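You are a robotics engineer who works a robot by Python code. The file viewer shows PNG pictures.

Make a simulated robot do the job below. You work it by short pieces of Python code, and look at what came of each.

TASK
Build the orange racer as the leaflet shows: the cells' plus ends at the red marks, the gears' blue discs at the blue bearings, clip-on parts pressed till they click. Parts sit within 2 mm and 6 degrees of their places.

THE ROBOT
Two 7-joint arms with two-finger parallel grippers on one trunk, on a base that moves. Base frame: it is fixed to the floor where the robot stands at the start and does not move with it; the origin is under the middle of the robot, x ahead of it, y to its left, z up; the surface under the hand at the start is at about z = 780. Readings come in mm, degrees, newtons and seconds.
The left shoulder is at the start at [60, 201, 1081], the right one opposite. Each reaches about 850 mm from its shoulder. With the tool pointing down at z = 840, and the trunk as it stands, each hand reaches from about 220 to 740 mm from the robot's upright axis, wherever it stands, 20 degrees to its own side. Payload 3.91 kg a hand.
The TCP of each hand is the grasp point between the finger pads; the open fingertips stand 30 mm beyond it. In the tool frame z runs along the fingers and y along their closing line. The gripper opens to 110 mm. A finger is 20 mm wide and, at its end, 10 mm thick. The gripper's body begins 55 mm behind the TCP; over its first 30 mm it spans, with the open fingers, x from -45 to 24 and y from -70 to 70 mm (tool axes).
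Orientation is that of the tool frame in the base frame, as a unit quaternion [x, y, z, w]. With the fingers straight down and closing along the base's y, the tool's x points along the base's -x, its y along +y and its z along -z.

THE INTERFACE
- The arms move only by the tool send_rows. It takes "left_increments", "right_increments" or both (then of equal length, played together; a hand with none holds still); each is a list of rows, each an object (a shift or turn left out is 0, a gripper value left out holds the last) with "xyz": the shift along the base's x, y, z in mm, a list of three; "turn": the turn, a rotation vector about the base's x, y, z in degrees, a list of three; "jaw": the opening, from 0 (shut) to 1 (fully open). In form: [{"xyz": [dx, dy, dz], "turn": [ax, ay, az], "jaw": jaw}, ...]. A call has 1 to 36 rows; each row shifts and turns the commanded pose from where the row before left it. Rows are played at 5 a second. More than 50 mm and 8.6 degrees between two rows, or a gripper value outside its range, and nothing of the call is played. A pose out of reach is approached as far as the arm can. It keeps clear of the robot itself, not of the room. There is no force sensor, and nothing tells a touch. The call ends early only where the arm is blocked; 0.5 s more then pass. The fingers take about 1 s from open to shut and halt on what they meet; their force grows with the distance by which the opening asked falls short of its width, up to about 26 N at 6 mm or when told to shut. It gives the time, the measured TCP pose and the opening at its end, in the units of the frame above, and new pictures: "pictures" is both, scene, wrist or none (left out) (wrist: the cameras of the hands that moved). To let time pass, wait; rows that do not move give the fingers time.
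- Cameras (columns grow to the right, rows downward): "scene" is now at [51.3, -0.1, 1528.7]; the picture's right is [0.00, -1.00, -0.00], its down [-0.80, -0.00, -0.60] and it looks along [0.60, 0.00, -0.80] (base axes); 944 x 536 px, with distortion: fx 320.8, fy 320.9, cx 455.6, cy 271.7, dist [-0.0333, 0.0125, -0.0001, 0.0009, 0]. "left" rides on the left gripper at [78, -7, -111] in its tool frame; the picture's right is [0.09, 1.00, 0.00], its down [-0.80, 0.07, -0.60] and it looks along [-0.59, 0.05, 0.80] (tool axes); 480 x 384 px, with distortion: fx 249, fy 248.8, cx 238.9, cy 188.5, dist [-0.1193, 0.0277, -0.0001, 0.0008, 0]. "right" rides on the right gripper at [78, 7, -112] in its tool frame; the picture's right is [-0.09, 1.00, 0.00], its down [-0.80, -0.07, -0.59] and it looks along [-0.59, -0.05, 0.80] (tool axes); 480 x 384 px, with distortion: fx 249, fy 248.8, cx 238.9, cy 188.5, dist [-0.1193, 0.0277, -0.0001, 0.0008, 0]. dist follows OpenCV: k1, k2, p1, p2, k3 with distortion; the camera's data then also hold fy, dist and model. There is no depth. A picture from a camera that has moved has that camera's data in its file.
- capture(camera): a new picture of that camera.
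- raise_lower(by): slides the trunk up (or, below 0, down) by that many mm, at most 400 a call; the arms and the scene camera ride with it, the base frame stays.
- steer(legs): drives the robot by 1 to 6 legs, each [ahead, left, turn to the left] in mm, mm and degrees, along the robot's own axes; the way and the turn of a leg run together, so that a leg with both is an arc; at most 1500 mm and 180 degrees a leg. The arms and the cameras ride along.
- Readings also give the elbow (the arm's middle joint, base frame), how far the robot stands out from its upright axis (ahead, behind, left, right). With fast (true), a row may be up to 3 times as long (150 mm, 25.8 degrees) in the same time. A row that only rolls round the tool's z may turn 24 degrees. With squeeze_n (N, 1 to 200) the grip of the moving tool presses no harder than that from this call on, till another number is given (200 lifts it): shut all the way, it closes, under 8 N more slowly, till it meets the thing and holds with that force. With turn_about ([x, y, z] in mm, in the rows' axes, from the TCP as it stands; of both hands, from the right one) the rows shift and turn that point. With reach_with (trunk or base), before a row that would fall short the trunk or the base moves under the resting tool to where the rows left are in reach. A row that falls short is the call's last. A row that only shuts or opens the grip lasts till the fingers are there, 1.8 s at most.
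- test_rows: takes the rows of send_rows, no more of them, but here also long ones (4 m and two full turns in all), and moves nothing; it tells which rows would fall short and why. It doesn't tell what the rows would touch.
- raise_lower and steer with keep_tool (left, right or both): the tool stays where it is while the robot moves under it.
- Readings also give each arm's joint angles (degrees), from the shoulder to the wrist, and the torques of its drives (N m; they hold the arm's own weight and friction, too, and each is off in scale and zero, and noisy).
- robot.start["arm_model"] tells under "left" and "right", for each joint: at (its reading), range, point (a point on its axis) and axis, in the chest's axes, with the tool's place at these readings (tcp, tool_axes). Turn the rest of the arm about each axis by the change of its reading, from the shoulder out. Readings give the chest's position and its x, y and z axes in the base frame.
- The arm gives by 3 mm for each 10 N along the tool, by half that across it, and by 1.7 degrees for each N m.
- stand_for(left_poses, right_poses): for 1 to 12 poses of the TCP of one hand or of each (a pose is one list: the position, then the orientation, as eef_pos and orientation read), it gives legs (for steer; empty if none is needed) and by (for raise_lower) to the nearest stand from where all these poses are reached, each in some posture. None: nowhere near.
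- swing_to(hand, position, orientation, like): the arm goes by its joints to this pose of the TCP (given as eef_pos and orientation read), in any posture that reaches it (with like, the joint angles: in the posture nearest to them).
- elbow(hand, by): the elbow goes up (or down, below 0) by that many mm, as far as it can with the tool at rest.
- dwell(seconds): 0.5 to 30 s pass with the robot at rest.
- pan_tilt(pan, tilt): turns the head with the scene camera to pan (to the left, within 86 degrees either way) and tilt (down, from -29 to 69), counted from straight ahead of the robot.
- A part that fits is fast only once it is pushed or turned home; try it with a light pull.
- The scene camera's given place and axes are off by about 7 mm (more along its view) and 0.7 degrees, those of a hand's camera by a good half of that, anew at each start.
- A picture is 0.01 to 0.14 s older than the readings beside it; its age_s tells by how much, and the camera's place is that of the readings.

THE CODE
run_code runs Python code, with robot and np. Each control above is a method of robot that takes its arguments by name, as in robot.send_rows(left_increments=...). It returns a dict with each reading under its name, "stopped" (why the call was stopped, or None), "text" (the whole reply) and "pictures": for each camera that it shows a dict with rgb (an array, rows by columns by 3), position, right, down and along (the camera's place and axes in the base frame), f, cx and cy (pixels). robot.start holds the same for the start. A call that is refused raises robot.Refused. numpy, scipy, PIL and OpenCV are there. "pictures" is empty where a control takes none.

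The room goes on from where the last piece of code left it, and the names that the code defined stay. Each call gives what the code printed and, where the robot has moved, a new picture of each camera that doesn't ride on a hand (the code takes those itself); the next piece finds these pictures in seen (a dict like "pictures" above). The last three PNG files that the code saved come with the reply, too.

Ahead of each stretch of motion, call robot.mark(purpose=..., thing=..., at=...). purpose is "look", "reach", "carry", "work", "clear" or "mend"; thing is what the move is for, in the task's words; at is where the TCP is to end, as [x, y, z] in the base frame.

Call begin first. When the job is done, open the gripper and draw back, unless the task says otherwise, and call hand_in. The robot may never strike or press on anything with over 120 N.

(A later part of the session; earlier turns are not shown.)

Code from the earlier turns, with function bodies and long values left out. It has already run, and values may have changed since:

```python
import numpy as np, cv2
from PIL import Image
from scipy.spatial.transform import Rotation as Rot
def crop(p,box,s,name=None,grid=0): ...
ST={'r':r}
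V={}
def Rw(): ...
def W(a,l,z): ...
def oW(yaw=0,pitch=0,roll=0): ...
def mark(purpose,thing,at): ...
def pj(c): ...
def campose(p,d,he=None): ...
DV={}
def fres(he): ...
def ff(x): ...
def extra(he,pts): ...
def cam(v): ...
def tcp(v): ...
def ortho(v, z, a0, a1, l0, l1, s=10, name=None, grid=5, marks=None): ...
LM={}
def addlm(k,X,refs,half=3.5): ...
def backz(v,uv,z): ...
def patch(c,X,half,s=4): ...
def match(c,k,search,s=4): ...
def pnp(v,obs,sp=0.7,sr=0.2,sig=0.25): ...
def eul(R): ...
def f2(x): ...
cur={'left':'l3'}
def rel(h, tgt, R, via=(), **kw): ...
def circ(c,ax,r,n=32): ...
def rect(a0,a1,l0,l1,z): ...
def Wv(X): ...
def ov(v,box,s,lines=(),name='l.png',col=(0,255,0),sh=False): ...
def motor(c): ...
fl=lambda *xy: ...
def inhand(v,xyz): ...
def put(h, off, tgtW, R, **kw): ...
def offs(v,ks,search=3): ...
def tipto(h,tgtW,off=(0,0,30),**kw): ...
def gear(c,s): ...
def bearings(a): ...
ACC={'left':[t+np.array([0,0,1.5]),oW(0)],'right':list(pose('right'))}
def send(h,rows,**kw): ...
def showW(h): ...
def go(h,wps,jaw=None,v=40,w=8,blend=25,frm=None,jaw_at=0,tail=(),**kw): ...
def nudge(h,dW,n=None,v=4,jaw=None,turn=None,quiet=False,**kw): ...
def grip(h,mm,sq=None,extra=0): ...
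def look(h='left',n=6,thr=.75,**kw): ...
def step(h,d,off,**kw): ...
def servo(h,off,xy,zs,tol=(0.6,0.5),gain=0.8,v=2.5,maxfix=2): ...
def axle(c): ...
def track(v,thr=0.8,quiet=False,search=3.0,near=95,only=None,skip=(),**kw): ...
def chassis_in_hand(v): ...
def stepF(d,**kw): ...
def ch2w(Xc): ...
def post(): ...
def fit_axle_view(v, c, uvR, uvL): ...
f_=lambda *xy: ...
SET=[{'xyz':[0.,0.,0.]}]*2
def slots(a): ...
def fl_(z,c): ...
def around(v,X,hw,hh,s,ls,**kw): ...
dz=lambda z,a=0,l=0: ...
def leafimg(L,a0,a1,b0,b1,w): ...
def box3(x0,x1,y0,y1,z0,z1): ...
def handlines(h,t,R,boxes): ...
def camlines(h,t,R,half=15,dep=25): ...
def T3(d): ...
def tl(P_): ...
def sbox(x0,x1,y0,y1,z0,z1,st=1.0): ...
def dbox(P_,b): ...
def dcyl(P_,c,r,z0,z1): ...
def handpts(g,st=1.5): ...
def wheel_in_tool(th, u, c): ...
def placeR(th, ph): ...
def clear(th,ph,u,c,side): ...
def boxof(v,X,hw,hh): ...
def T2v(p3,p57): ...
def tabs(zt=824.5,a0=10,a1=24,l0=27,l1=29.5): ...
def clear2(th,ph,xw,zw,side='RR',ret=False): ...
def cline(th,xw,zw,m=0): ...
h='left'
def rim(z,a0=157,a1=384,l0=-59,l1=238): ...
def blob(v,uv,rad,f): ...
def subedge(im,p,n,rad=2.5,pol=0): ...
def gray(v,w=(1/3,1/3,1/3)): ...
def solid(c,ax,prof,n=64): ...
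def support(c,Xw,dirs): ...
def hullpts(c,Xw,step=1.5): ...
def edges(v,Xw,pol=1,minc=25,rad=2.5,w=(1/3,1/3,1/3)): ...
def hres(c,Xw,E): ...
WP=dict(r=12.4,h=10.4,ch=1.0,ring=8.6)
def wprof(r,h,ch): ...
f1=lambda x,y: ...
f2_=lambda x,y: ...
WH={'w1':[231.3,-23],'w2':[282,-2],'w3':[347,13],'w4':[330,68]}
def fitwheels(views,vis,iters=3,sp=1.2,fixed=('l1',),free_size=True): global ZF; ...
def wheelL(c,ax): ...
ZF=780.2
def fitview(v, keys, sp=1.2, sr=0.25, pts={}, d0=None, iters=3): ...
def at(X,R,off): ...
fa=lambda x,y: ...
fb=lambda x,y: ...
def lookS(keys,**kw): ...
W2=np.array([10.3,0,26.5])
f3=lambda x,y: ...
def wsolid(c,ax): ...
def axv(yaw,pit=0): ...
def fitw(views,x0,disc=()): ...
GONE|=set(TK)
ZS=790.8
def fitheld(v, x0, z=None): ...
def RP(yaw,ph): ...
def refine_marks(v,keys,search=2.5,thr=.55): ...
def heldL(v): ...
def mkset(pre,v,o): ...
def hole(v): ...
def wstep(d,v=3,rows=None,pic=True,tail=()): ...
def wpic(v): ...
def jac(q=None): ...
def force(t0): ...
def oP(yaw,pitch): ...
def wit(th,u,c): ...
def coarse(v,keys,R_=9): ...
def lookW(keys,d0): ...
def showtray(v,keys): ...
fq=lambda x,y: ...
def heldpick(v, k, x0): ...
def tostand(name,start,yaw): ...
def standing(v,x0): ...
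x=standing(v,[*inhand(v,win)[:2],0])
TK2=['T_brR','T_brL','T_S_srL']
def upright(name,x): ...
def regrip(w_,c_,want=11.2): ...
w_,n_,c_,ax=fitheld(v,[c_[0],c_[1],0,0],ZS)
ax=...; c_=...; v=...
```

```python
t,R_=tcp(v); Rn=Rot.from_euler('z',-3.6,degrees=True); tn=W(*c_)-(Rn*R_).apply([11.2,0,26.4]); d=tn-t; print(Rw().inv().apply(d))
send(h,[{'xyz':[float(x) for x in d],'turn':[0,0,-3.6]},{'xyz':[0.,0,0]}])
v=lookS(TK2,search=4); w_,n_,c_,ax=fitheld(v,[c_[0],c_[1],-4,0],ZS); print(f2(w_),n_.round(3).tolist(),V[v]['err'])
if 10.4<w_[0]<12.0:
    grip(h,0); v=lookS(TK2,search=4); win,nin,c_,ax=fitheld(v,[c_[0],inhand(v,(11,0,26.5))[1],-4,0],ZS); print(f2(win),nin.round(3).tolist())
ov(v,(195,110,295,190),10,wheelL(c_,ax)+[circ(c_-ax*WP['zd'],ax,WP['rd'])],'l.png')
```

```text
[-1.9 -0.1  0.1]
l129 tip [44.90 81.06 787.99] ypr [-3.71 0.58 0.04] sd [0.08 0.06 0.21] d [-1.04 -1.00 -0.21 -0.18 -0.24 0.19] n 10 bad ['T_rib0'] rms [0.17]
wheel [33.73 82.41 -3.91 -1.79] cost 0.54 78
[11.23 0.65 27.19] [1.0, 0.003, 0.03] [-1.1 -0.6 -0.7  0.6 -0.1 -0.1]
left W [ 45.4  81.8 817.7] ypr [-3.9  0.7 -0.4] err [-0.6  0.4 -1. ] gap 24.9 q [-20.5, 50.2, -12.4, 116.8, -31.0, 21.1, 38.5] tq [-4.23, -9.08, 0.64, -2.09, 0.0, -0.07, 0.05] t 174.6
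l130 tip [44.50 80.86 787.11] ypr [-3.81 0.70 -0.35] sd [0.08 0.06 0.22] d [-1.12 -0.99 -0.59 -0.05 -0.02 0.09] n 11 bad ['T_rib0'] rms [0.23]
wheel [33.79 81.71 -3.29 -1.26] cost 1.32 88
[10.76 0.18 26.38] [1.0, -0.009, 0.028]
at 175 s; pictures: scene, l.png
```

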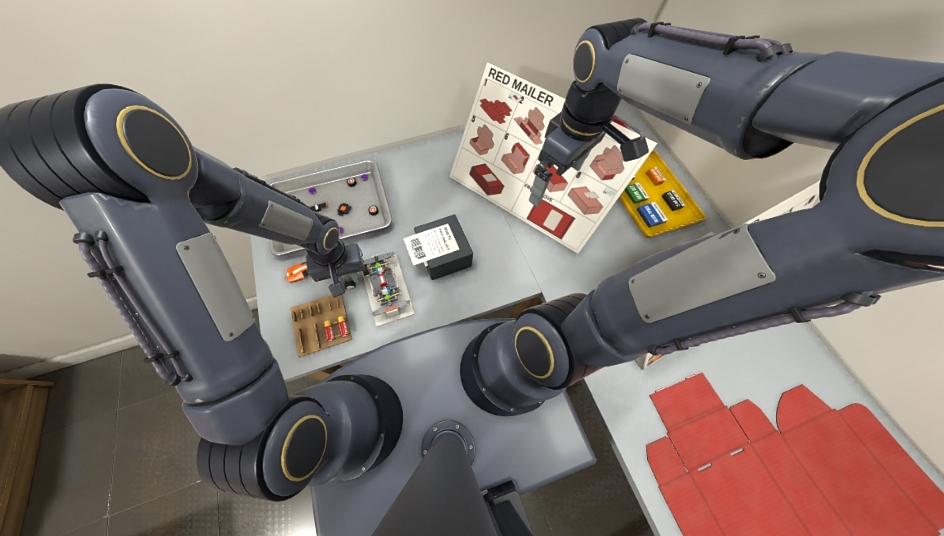

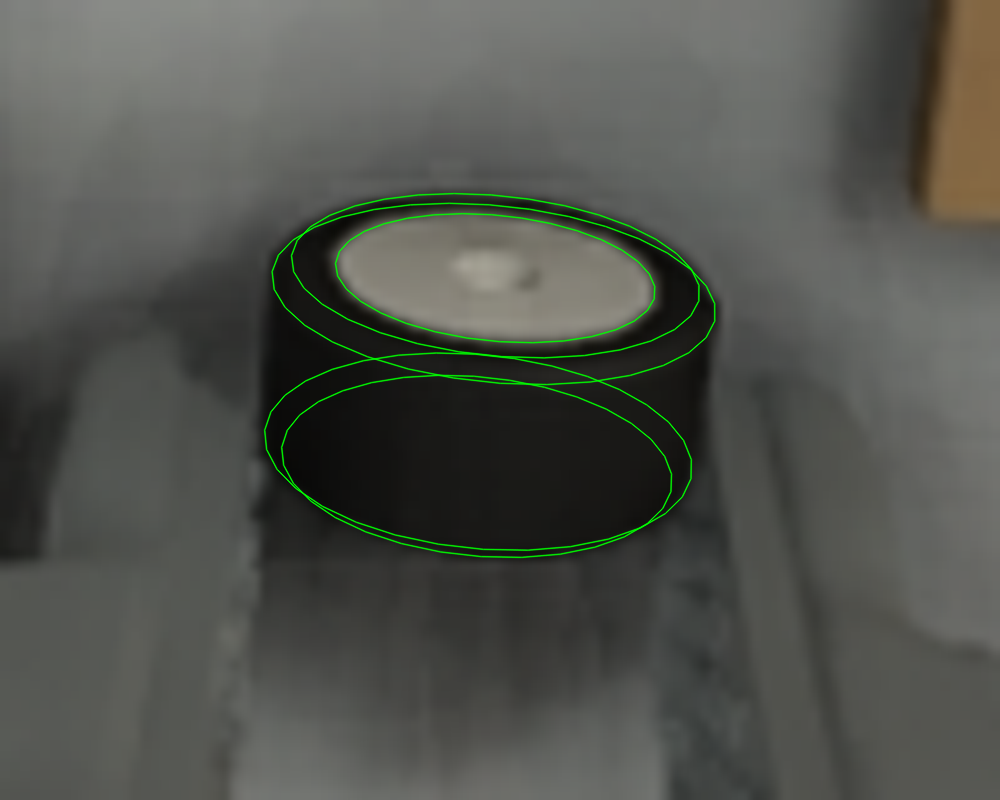

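```python
nin=np.array([1,-.005,.017]);nin/=np.linalg.norm(nin)
def aimR(R,ndir):
    n=Rw().inv().apply(R.apply(nin)); ax=np.cross(n,ndir); return Rot.from_rotvec(Rw().apply(ax))*R
RA=aimR(RP(90,-28),[0,-1,0])
mark('carry','second wheel',at((-42,31.5,827),RA,win))
R1=RP(22,-5);R2=RP(80,-25)
r=go(h,[(at((25,80,815),R1,win),R1),(at((-38,62,829),R2,win),R2),(at((-41.7,44,828.5),RA,win),RA)],v=16,w=7,blend=10,tail=SET)
CK=['hrRo','hrRi','hrLi','hrLo','hfRo','hfRi','hfLi','hfLo','plusL','plusR','minL','minR','redL','redR','oR0','oR1','oL0','oL1']
def newset(pre,thr=.6):
    v=look(h,quiet=False,search=5,sp=2,sr=.6,only=CK,near=999,thr=thr)
    o=refine_marks(v,CK,1.5,thr); e,sd=pnp(v,o,sp=2.5,sr=.8); o={k:o[k] for k in o if np.linalg.norm(e[k])<.9}; e,sd=pnp(v,o,sp=2.5,sr=.8)
    print({k:f2(x) for k,x in e.items()},f2(DV[v]),sd,'hole',f2(hole(v)),'n',Rw().inv().apply(tcp(v)[1].apply(nin)).round(3).tolist())
    return v,mkset(pre,v,o)
v,KS=newset('B_'); AX=np.array([-41.9,0,827.])
ov(v,(195,0,300,175),7,axle(AX)+[(L,(255,0,0)) for L in heldL(v)],'l2.png'); crop(V[v],(0,0,480,260),3,'l.png')
```

```text
left W [-30.5  55.6 850. ] ypr [89.3 28.5 -1.2] err [-1.3  0.4 -1.5] gap 24.6 q [-30.5, 53.3, -21.8, 111.4, 9.3, 50.5, 99.3] tq [-4.41, -9.04, -0.13, -1.86, -0.01, 0.44, 0.08] t 178.2
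l131 tip [-42.42 54.58 823.36] ypr [88.56 28.74 -0.68] sd [0.06 0.05 0.23] d [2.05 -1.77 -0.34 0.55 0.09 -1.05] n 11 bad ['oR1', 'oL0'] rms [0.30]
{'hrLi': '[-0.10 0.04]', 'hrLo': '[0.04 -0.31]', 'hfRo': '[-0.13 -0.62]', 'hfRi': '[-0.20 -0.36]', 'hfLi': '[0.13 0.10]', 'hfLo': '[-0.03 0.16]', 'plusL': '[0.45 0.04]', 'minL': '[0.43 0.55]', 'minR': '[0.17 0.01]', 'redL': '[-0.63 0.23]', 'oL1': '[-0.39 0.27]'} [2.08 -1.71 -0.42 0.48 0.11 -1.07] [0.1 0.1 0.2] hole [-41.18 38.00 826.63] n [-0.024, -1.0, -0.006]
at 178 s; pictures: scene, l2.png, l.png
```

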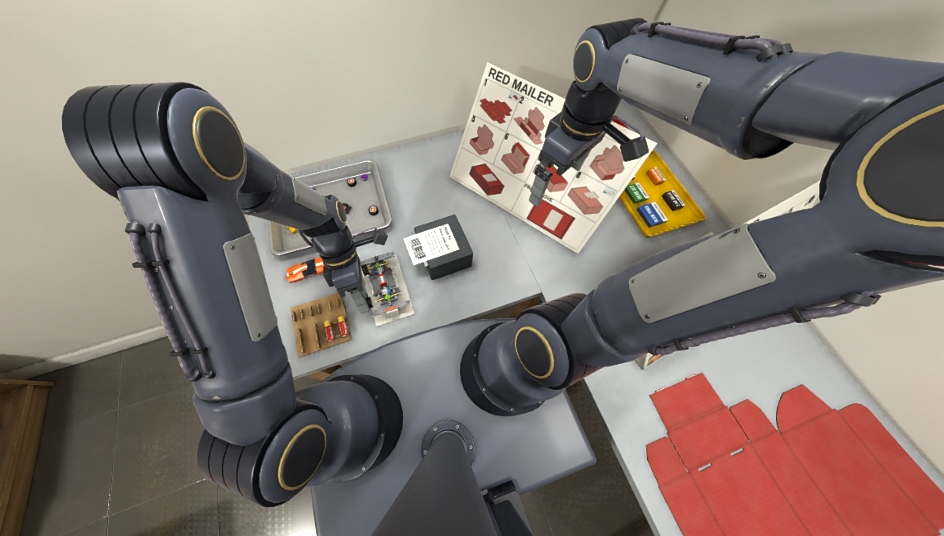

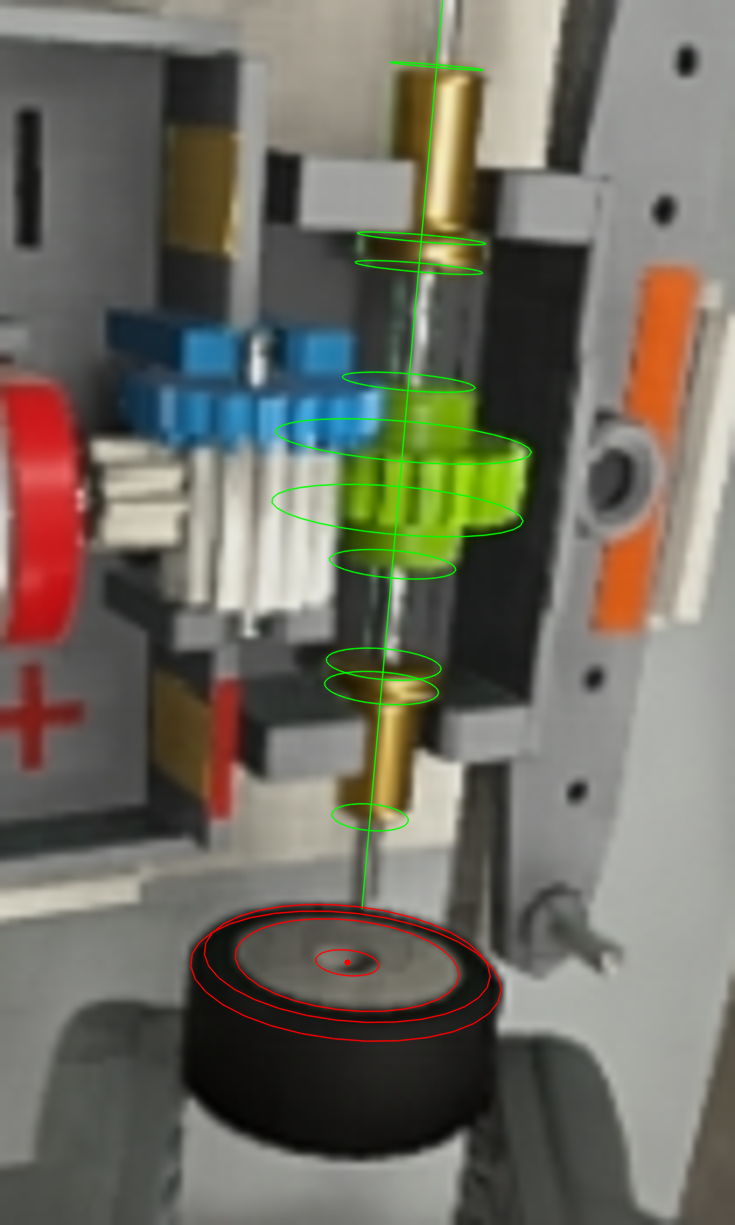

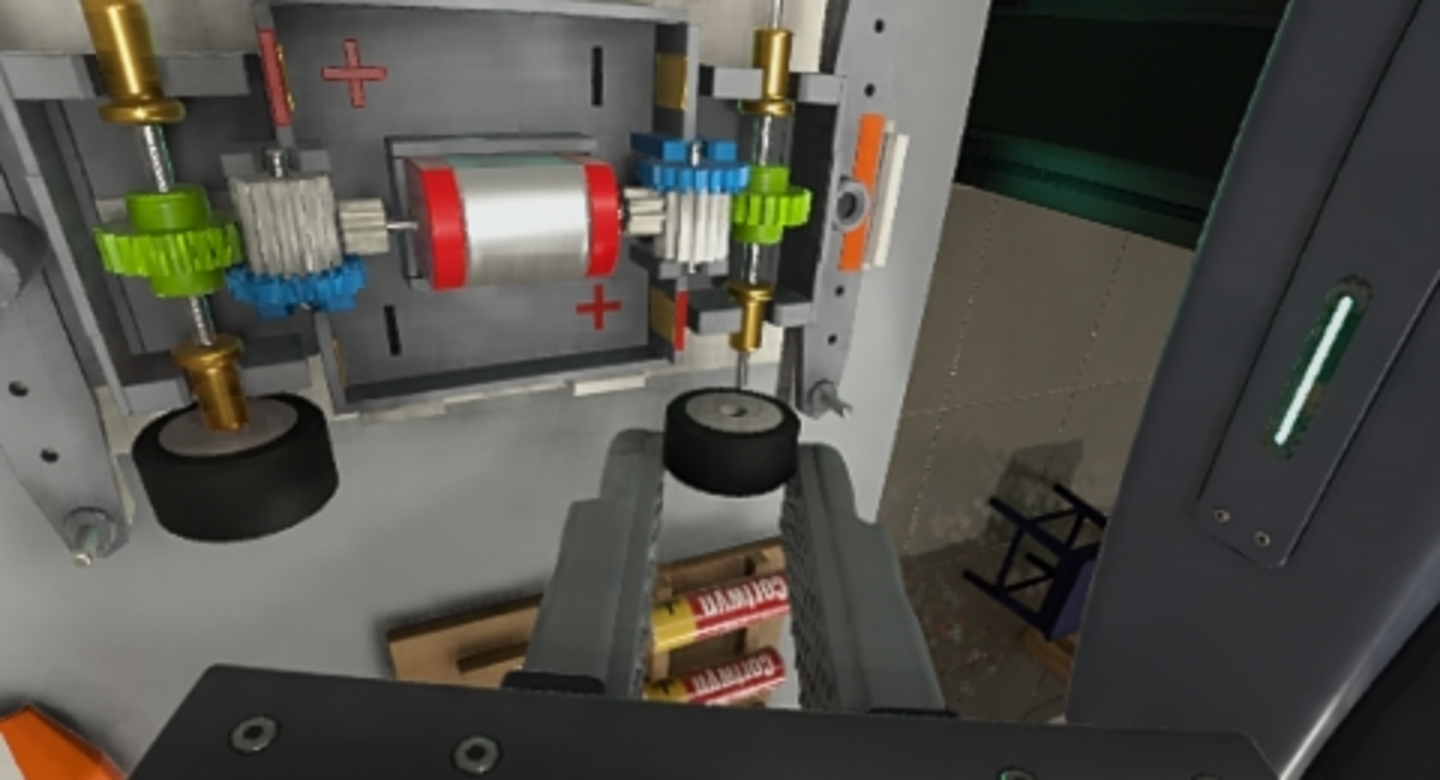

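```python
AX=np.array([-42.15,0,827.])
def rowsT(d,turnW,n):
    # shift the wheel's hole by d while turning about it
    off=ACC[h][1].apply(win+nin*WP['zd']); dR=Rot.from_rotvec(Rw().apply(turnW),degrees=True)
    D=Rw().apply(d)+off-dR.apply(off)
    return [{'xyz':[float(x) for x in D/n],'turn':[float(x) for x in dR.as_rotvec(degrees=True)/n]} for i in range(n)]
d=[-1.1,-2.8,.2]; b=wstep(d,rows=rowsT(d,[0,0,1.3],2))
```

```text
l132 cmd [-1.10 -2.80 0.20] got [-0.69 -2.55 0.98] hole [-41.87 35.45 827.60] ypr [89.55 28.81 -0.71] n 11 err [1.74 -0.39 -1.16] gap 24.6 tq [-4.3, -9.56, 0.18, -2.03, 0.1, 0.54, 0.08]
at 179 s; pictures: scene, l.png
```

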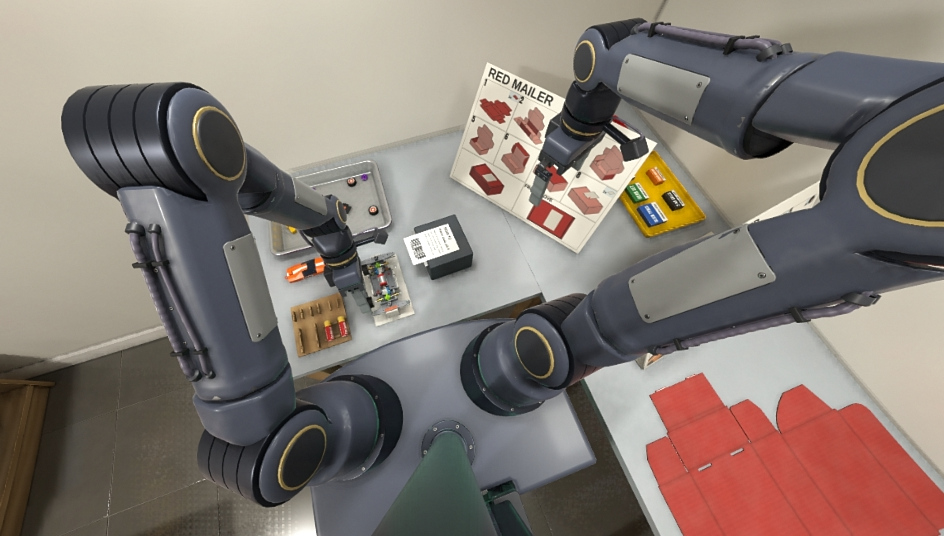

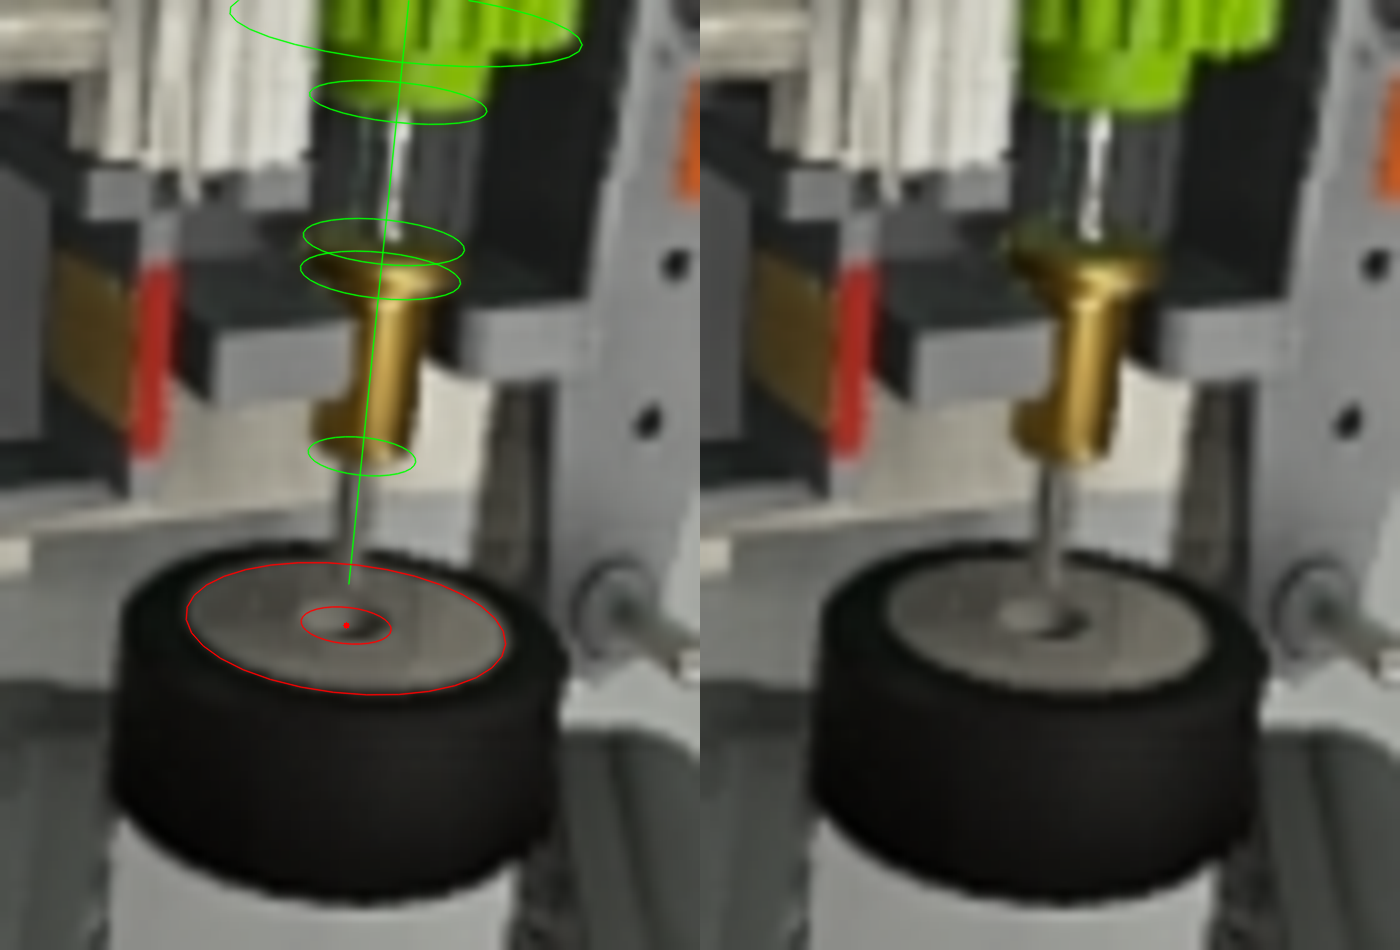

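```python
b=wstep([-.2,-7,-.5],rows=[dz(-.5,-.2,-1.4),dz(0,0,-1.8),dz(0,0,-1.9),dz(0,0,-1.9)]); TQ0=ST['r']['left_joint torques']
```

```text
l133 cmd [-0.20 -7.00 -0.50] got [-0.86 -6.29 -1.60] hole [-42.73 29.15 826.01] ypr [89.51 28.81 -0.75] n 11 err [1.08 0.32 -2.28] gap 24.6 tq [-4.1, -9.51, 0.18, -2.37, 0.08, 0.53, 0.06]
at 180 s; pictures: scene, l.png
```

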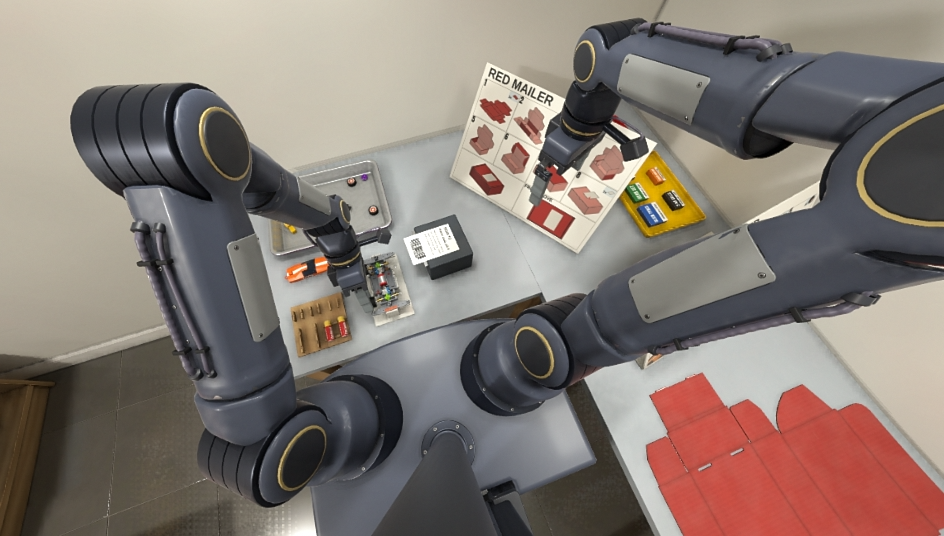

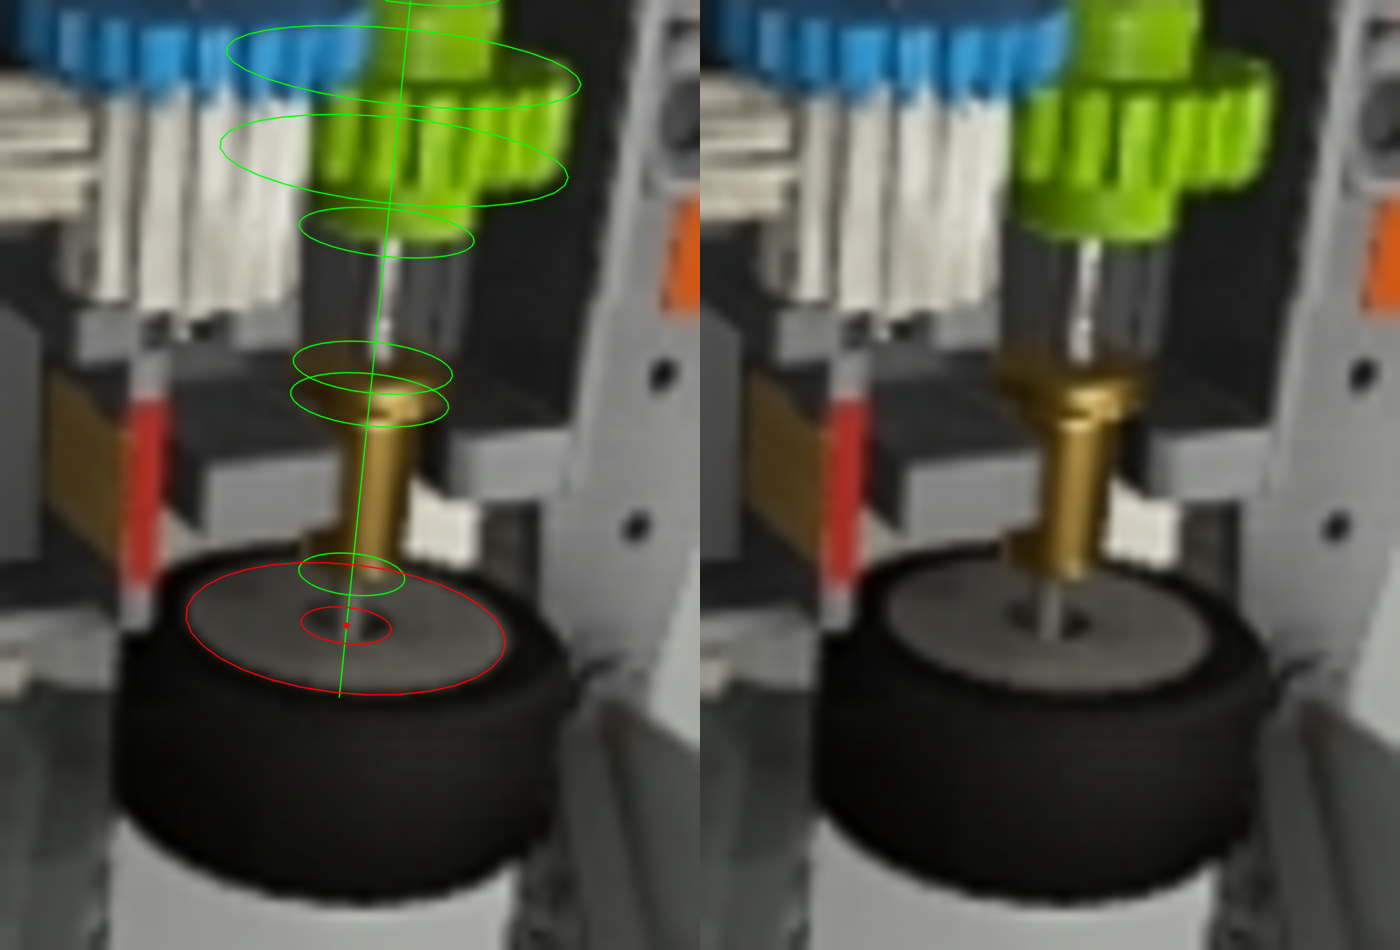

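```python
mark('work','second wheel',at((-42,30,827),RA,win))
b=wstep([.4,-7.2,.6],rows=[dz(.5,.4,-1.8),dz(.1,0,-1.8),dz(0,0,-1.4),dz(0,0,-1.2),dz(0,0,-1.0)]); print(force(TQ0))
crop(V[cur[h]],(0,0,330,230),4,'l2.png')
```

```text
l134 cmd [0.40 -7.20 0.60] got [0.86 -3.70 0.05] hole [-41.88 25.45 826.06] ypr [89.14 28.89 -0.67] n 10 err [1.69 3.70 -2.82] gap 24.6 tq [-5.25, -9.99, 2.23, -4.04, 1.03, -0.04, -0.01]
[ 1.3 -5.9 -0.7]
at 181 s; pictures: scene, l.png, l2.png
```

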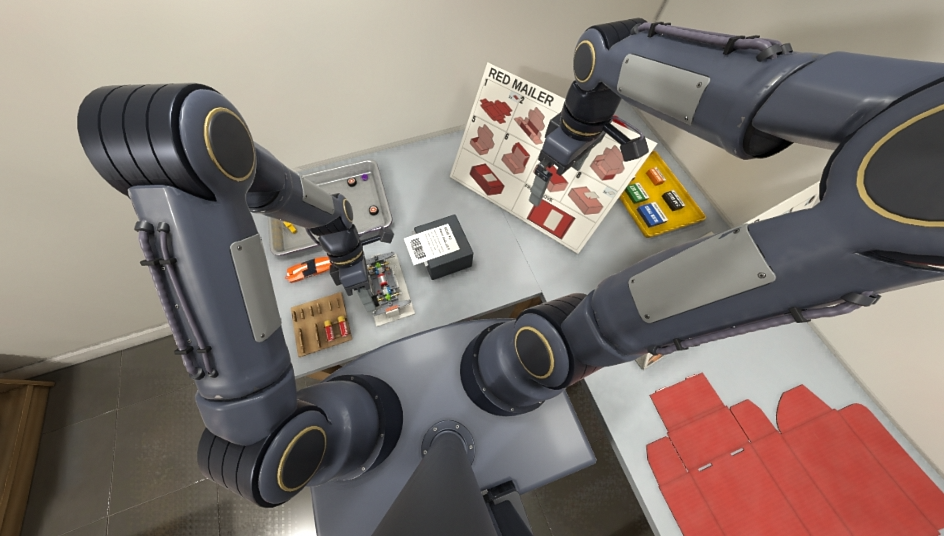

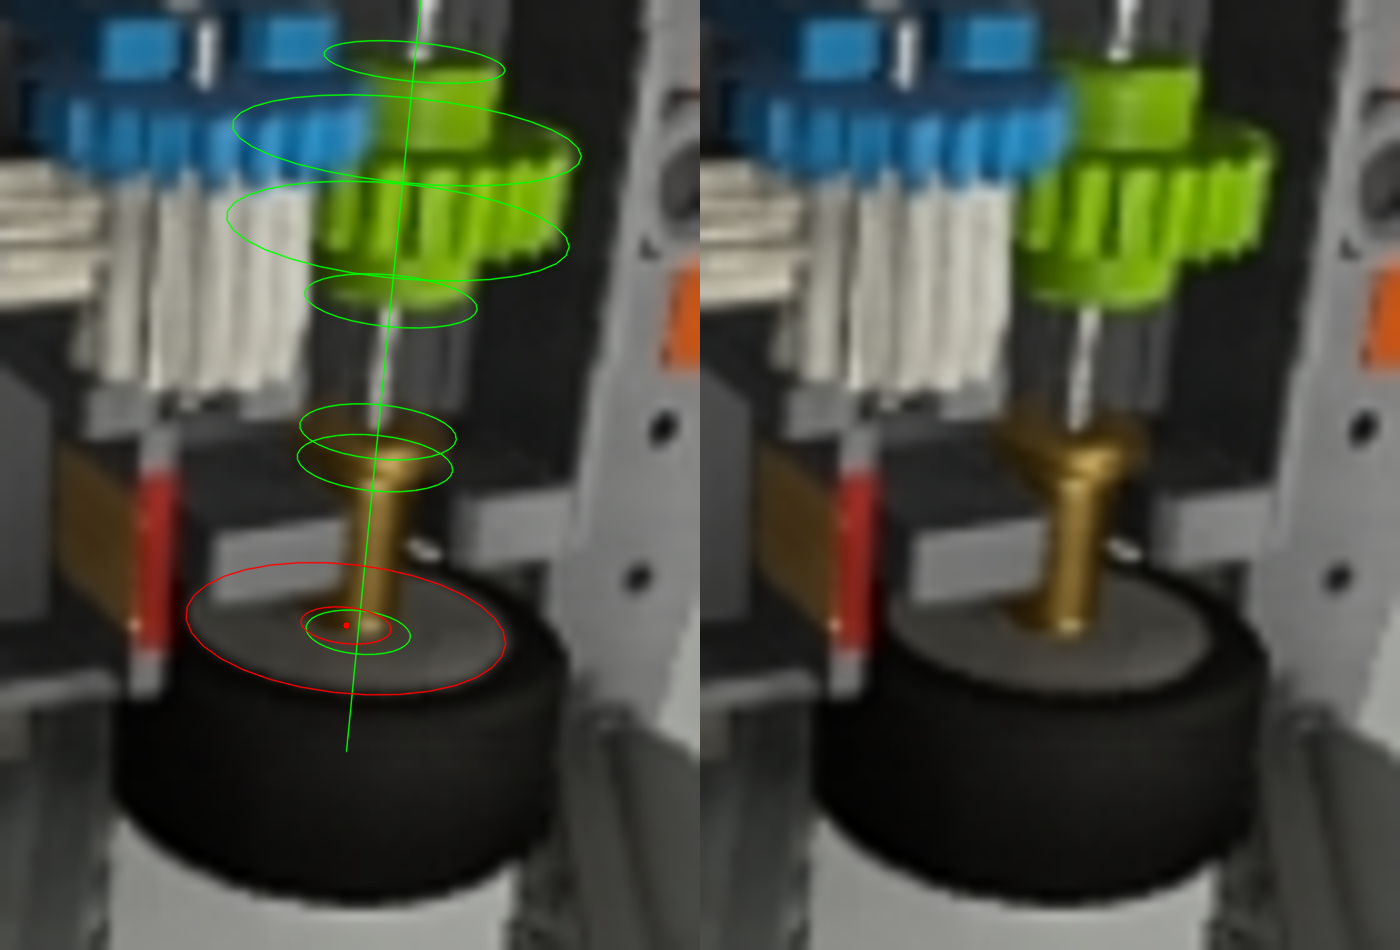

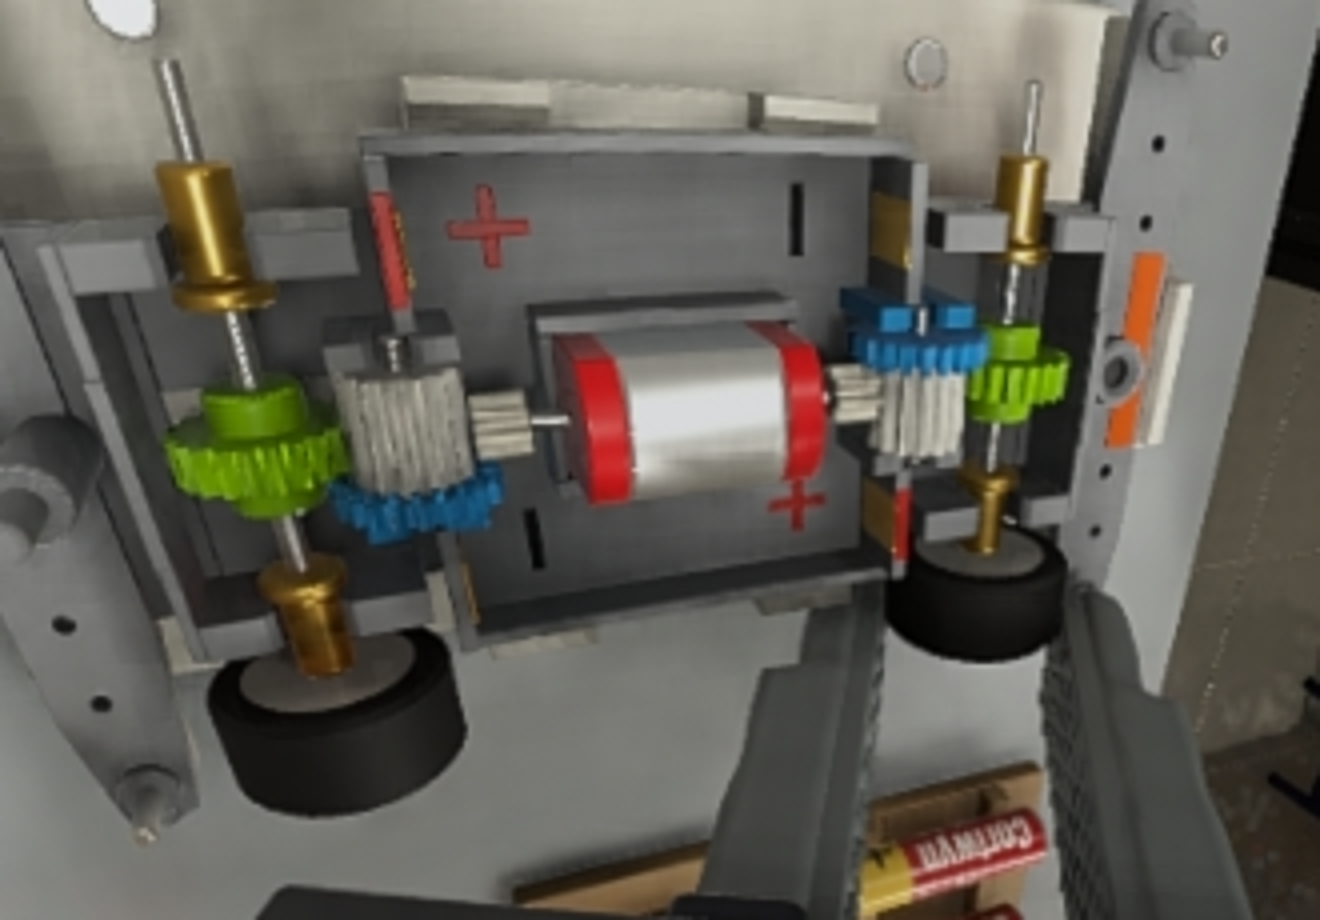

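```python
va=cur[h]
b=wstep([-.3,7.8,.2],v=2.6); print(force(TQ0))
def cmpv(va,vb,box=(215,10,295,170),s=6): Image.fromarray(np.hstack([np.array(crop(V[x],box,s)) for x in(va,vb)])).save('l.png')
cmpv(va,cur[h])
```

```text
l135 cmd [-0.30 7.80 0.20] got [-0.62 1.40 1.29] hole [-42.50 26.85 827.35] ypr [90.95 28.66 -1.44] n 11 err [0.63 -1.94 -1.88] gap 24.6 tq [-3.47, -9.97, -0.62, -2.05, -0.37, 0.42, 0.06]
[0.9 2.4 0.4]
at 182 s; pictures: scene, l.png
```

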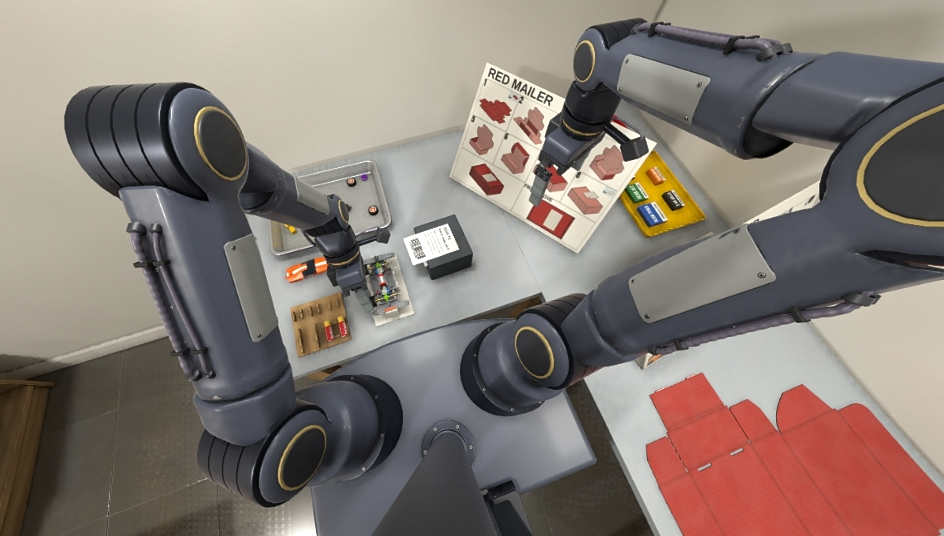

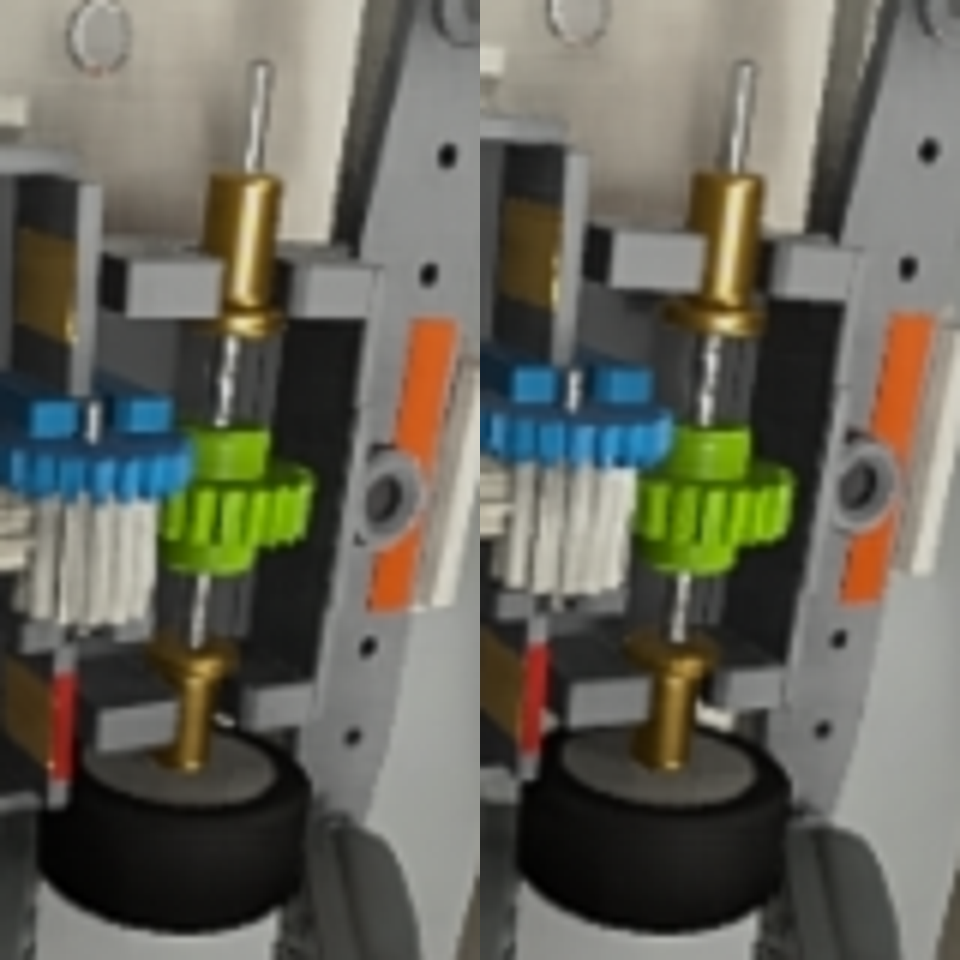

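```python
mark('clear','second wheel',ACC[h][0]+Rw().apply([0,14,4]))
send(h,[dz(-.8,.2,-.9),{'jaw':31/110}])
v=lookS(KS,search=4,quiet=True); print(f2(hole(v)),V[v]['gap']); crop(V[v],(0,0,330,230),4,'l3.png')
k='w3'; RK=oP(0,43); tgt=np.array([*WH[k],ZF+WP['h']/2]); back=np.array([-1.,0,0]); wt=wit(43,2.0,1.3)
p0,R0=ACC[h]
mark('reach','third wheel',at(tgt,RK,wt))
Ra=RP(62,-8); Rb=oP(8,38)
wps=[(p0+Rw().apply([0,15,2]),R0),(at((25,66,875),Ra,wt),Ra),(at((290,20,856),Rb,wt),Rb),(at(tgt+back*3+[0,0,22],RK,wt),RK)]
r=go(h,wps,v=34,w=7,blend=25,tail=SET)
v=lookW([k],np.r_[Rw().apply(back*2.5),0,0,0]); print(f2(inhand(v,wt)-tgt),f2(eul(tcp(v)[1])),f2(eul(RK)))
showtray(v,['w3']); crop(V[v],(0,0,480,260),3,'l2.png')
```

```text
[-41.61 27.55 826.67] 30.5
left W [325.4  14.  833.2] ypr [-0.   0.5 42.7] err [-1.3  0.6  0.3] gap 30.5 q [-38.0, 77.8, -41.8, 79.8, -35.9, -3.1, 66.9] tq [-5.71, -12.75, -2.34, -4.67, 0.1, -0.57, 0.1] t 187.5
l137 d [-4.13 1.14 0.16 0.04 -0.00 0.00] cost 2.8 68
[-8.73 0.58 22.35] [-0.02 0.58 42.72] [-0.00 0.00 43.00]
at 188 s; pictures: scene, l3.png, l.png, l2.png
```

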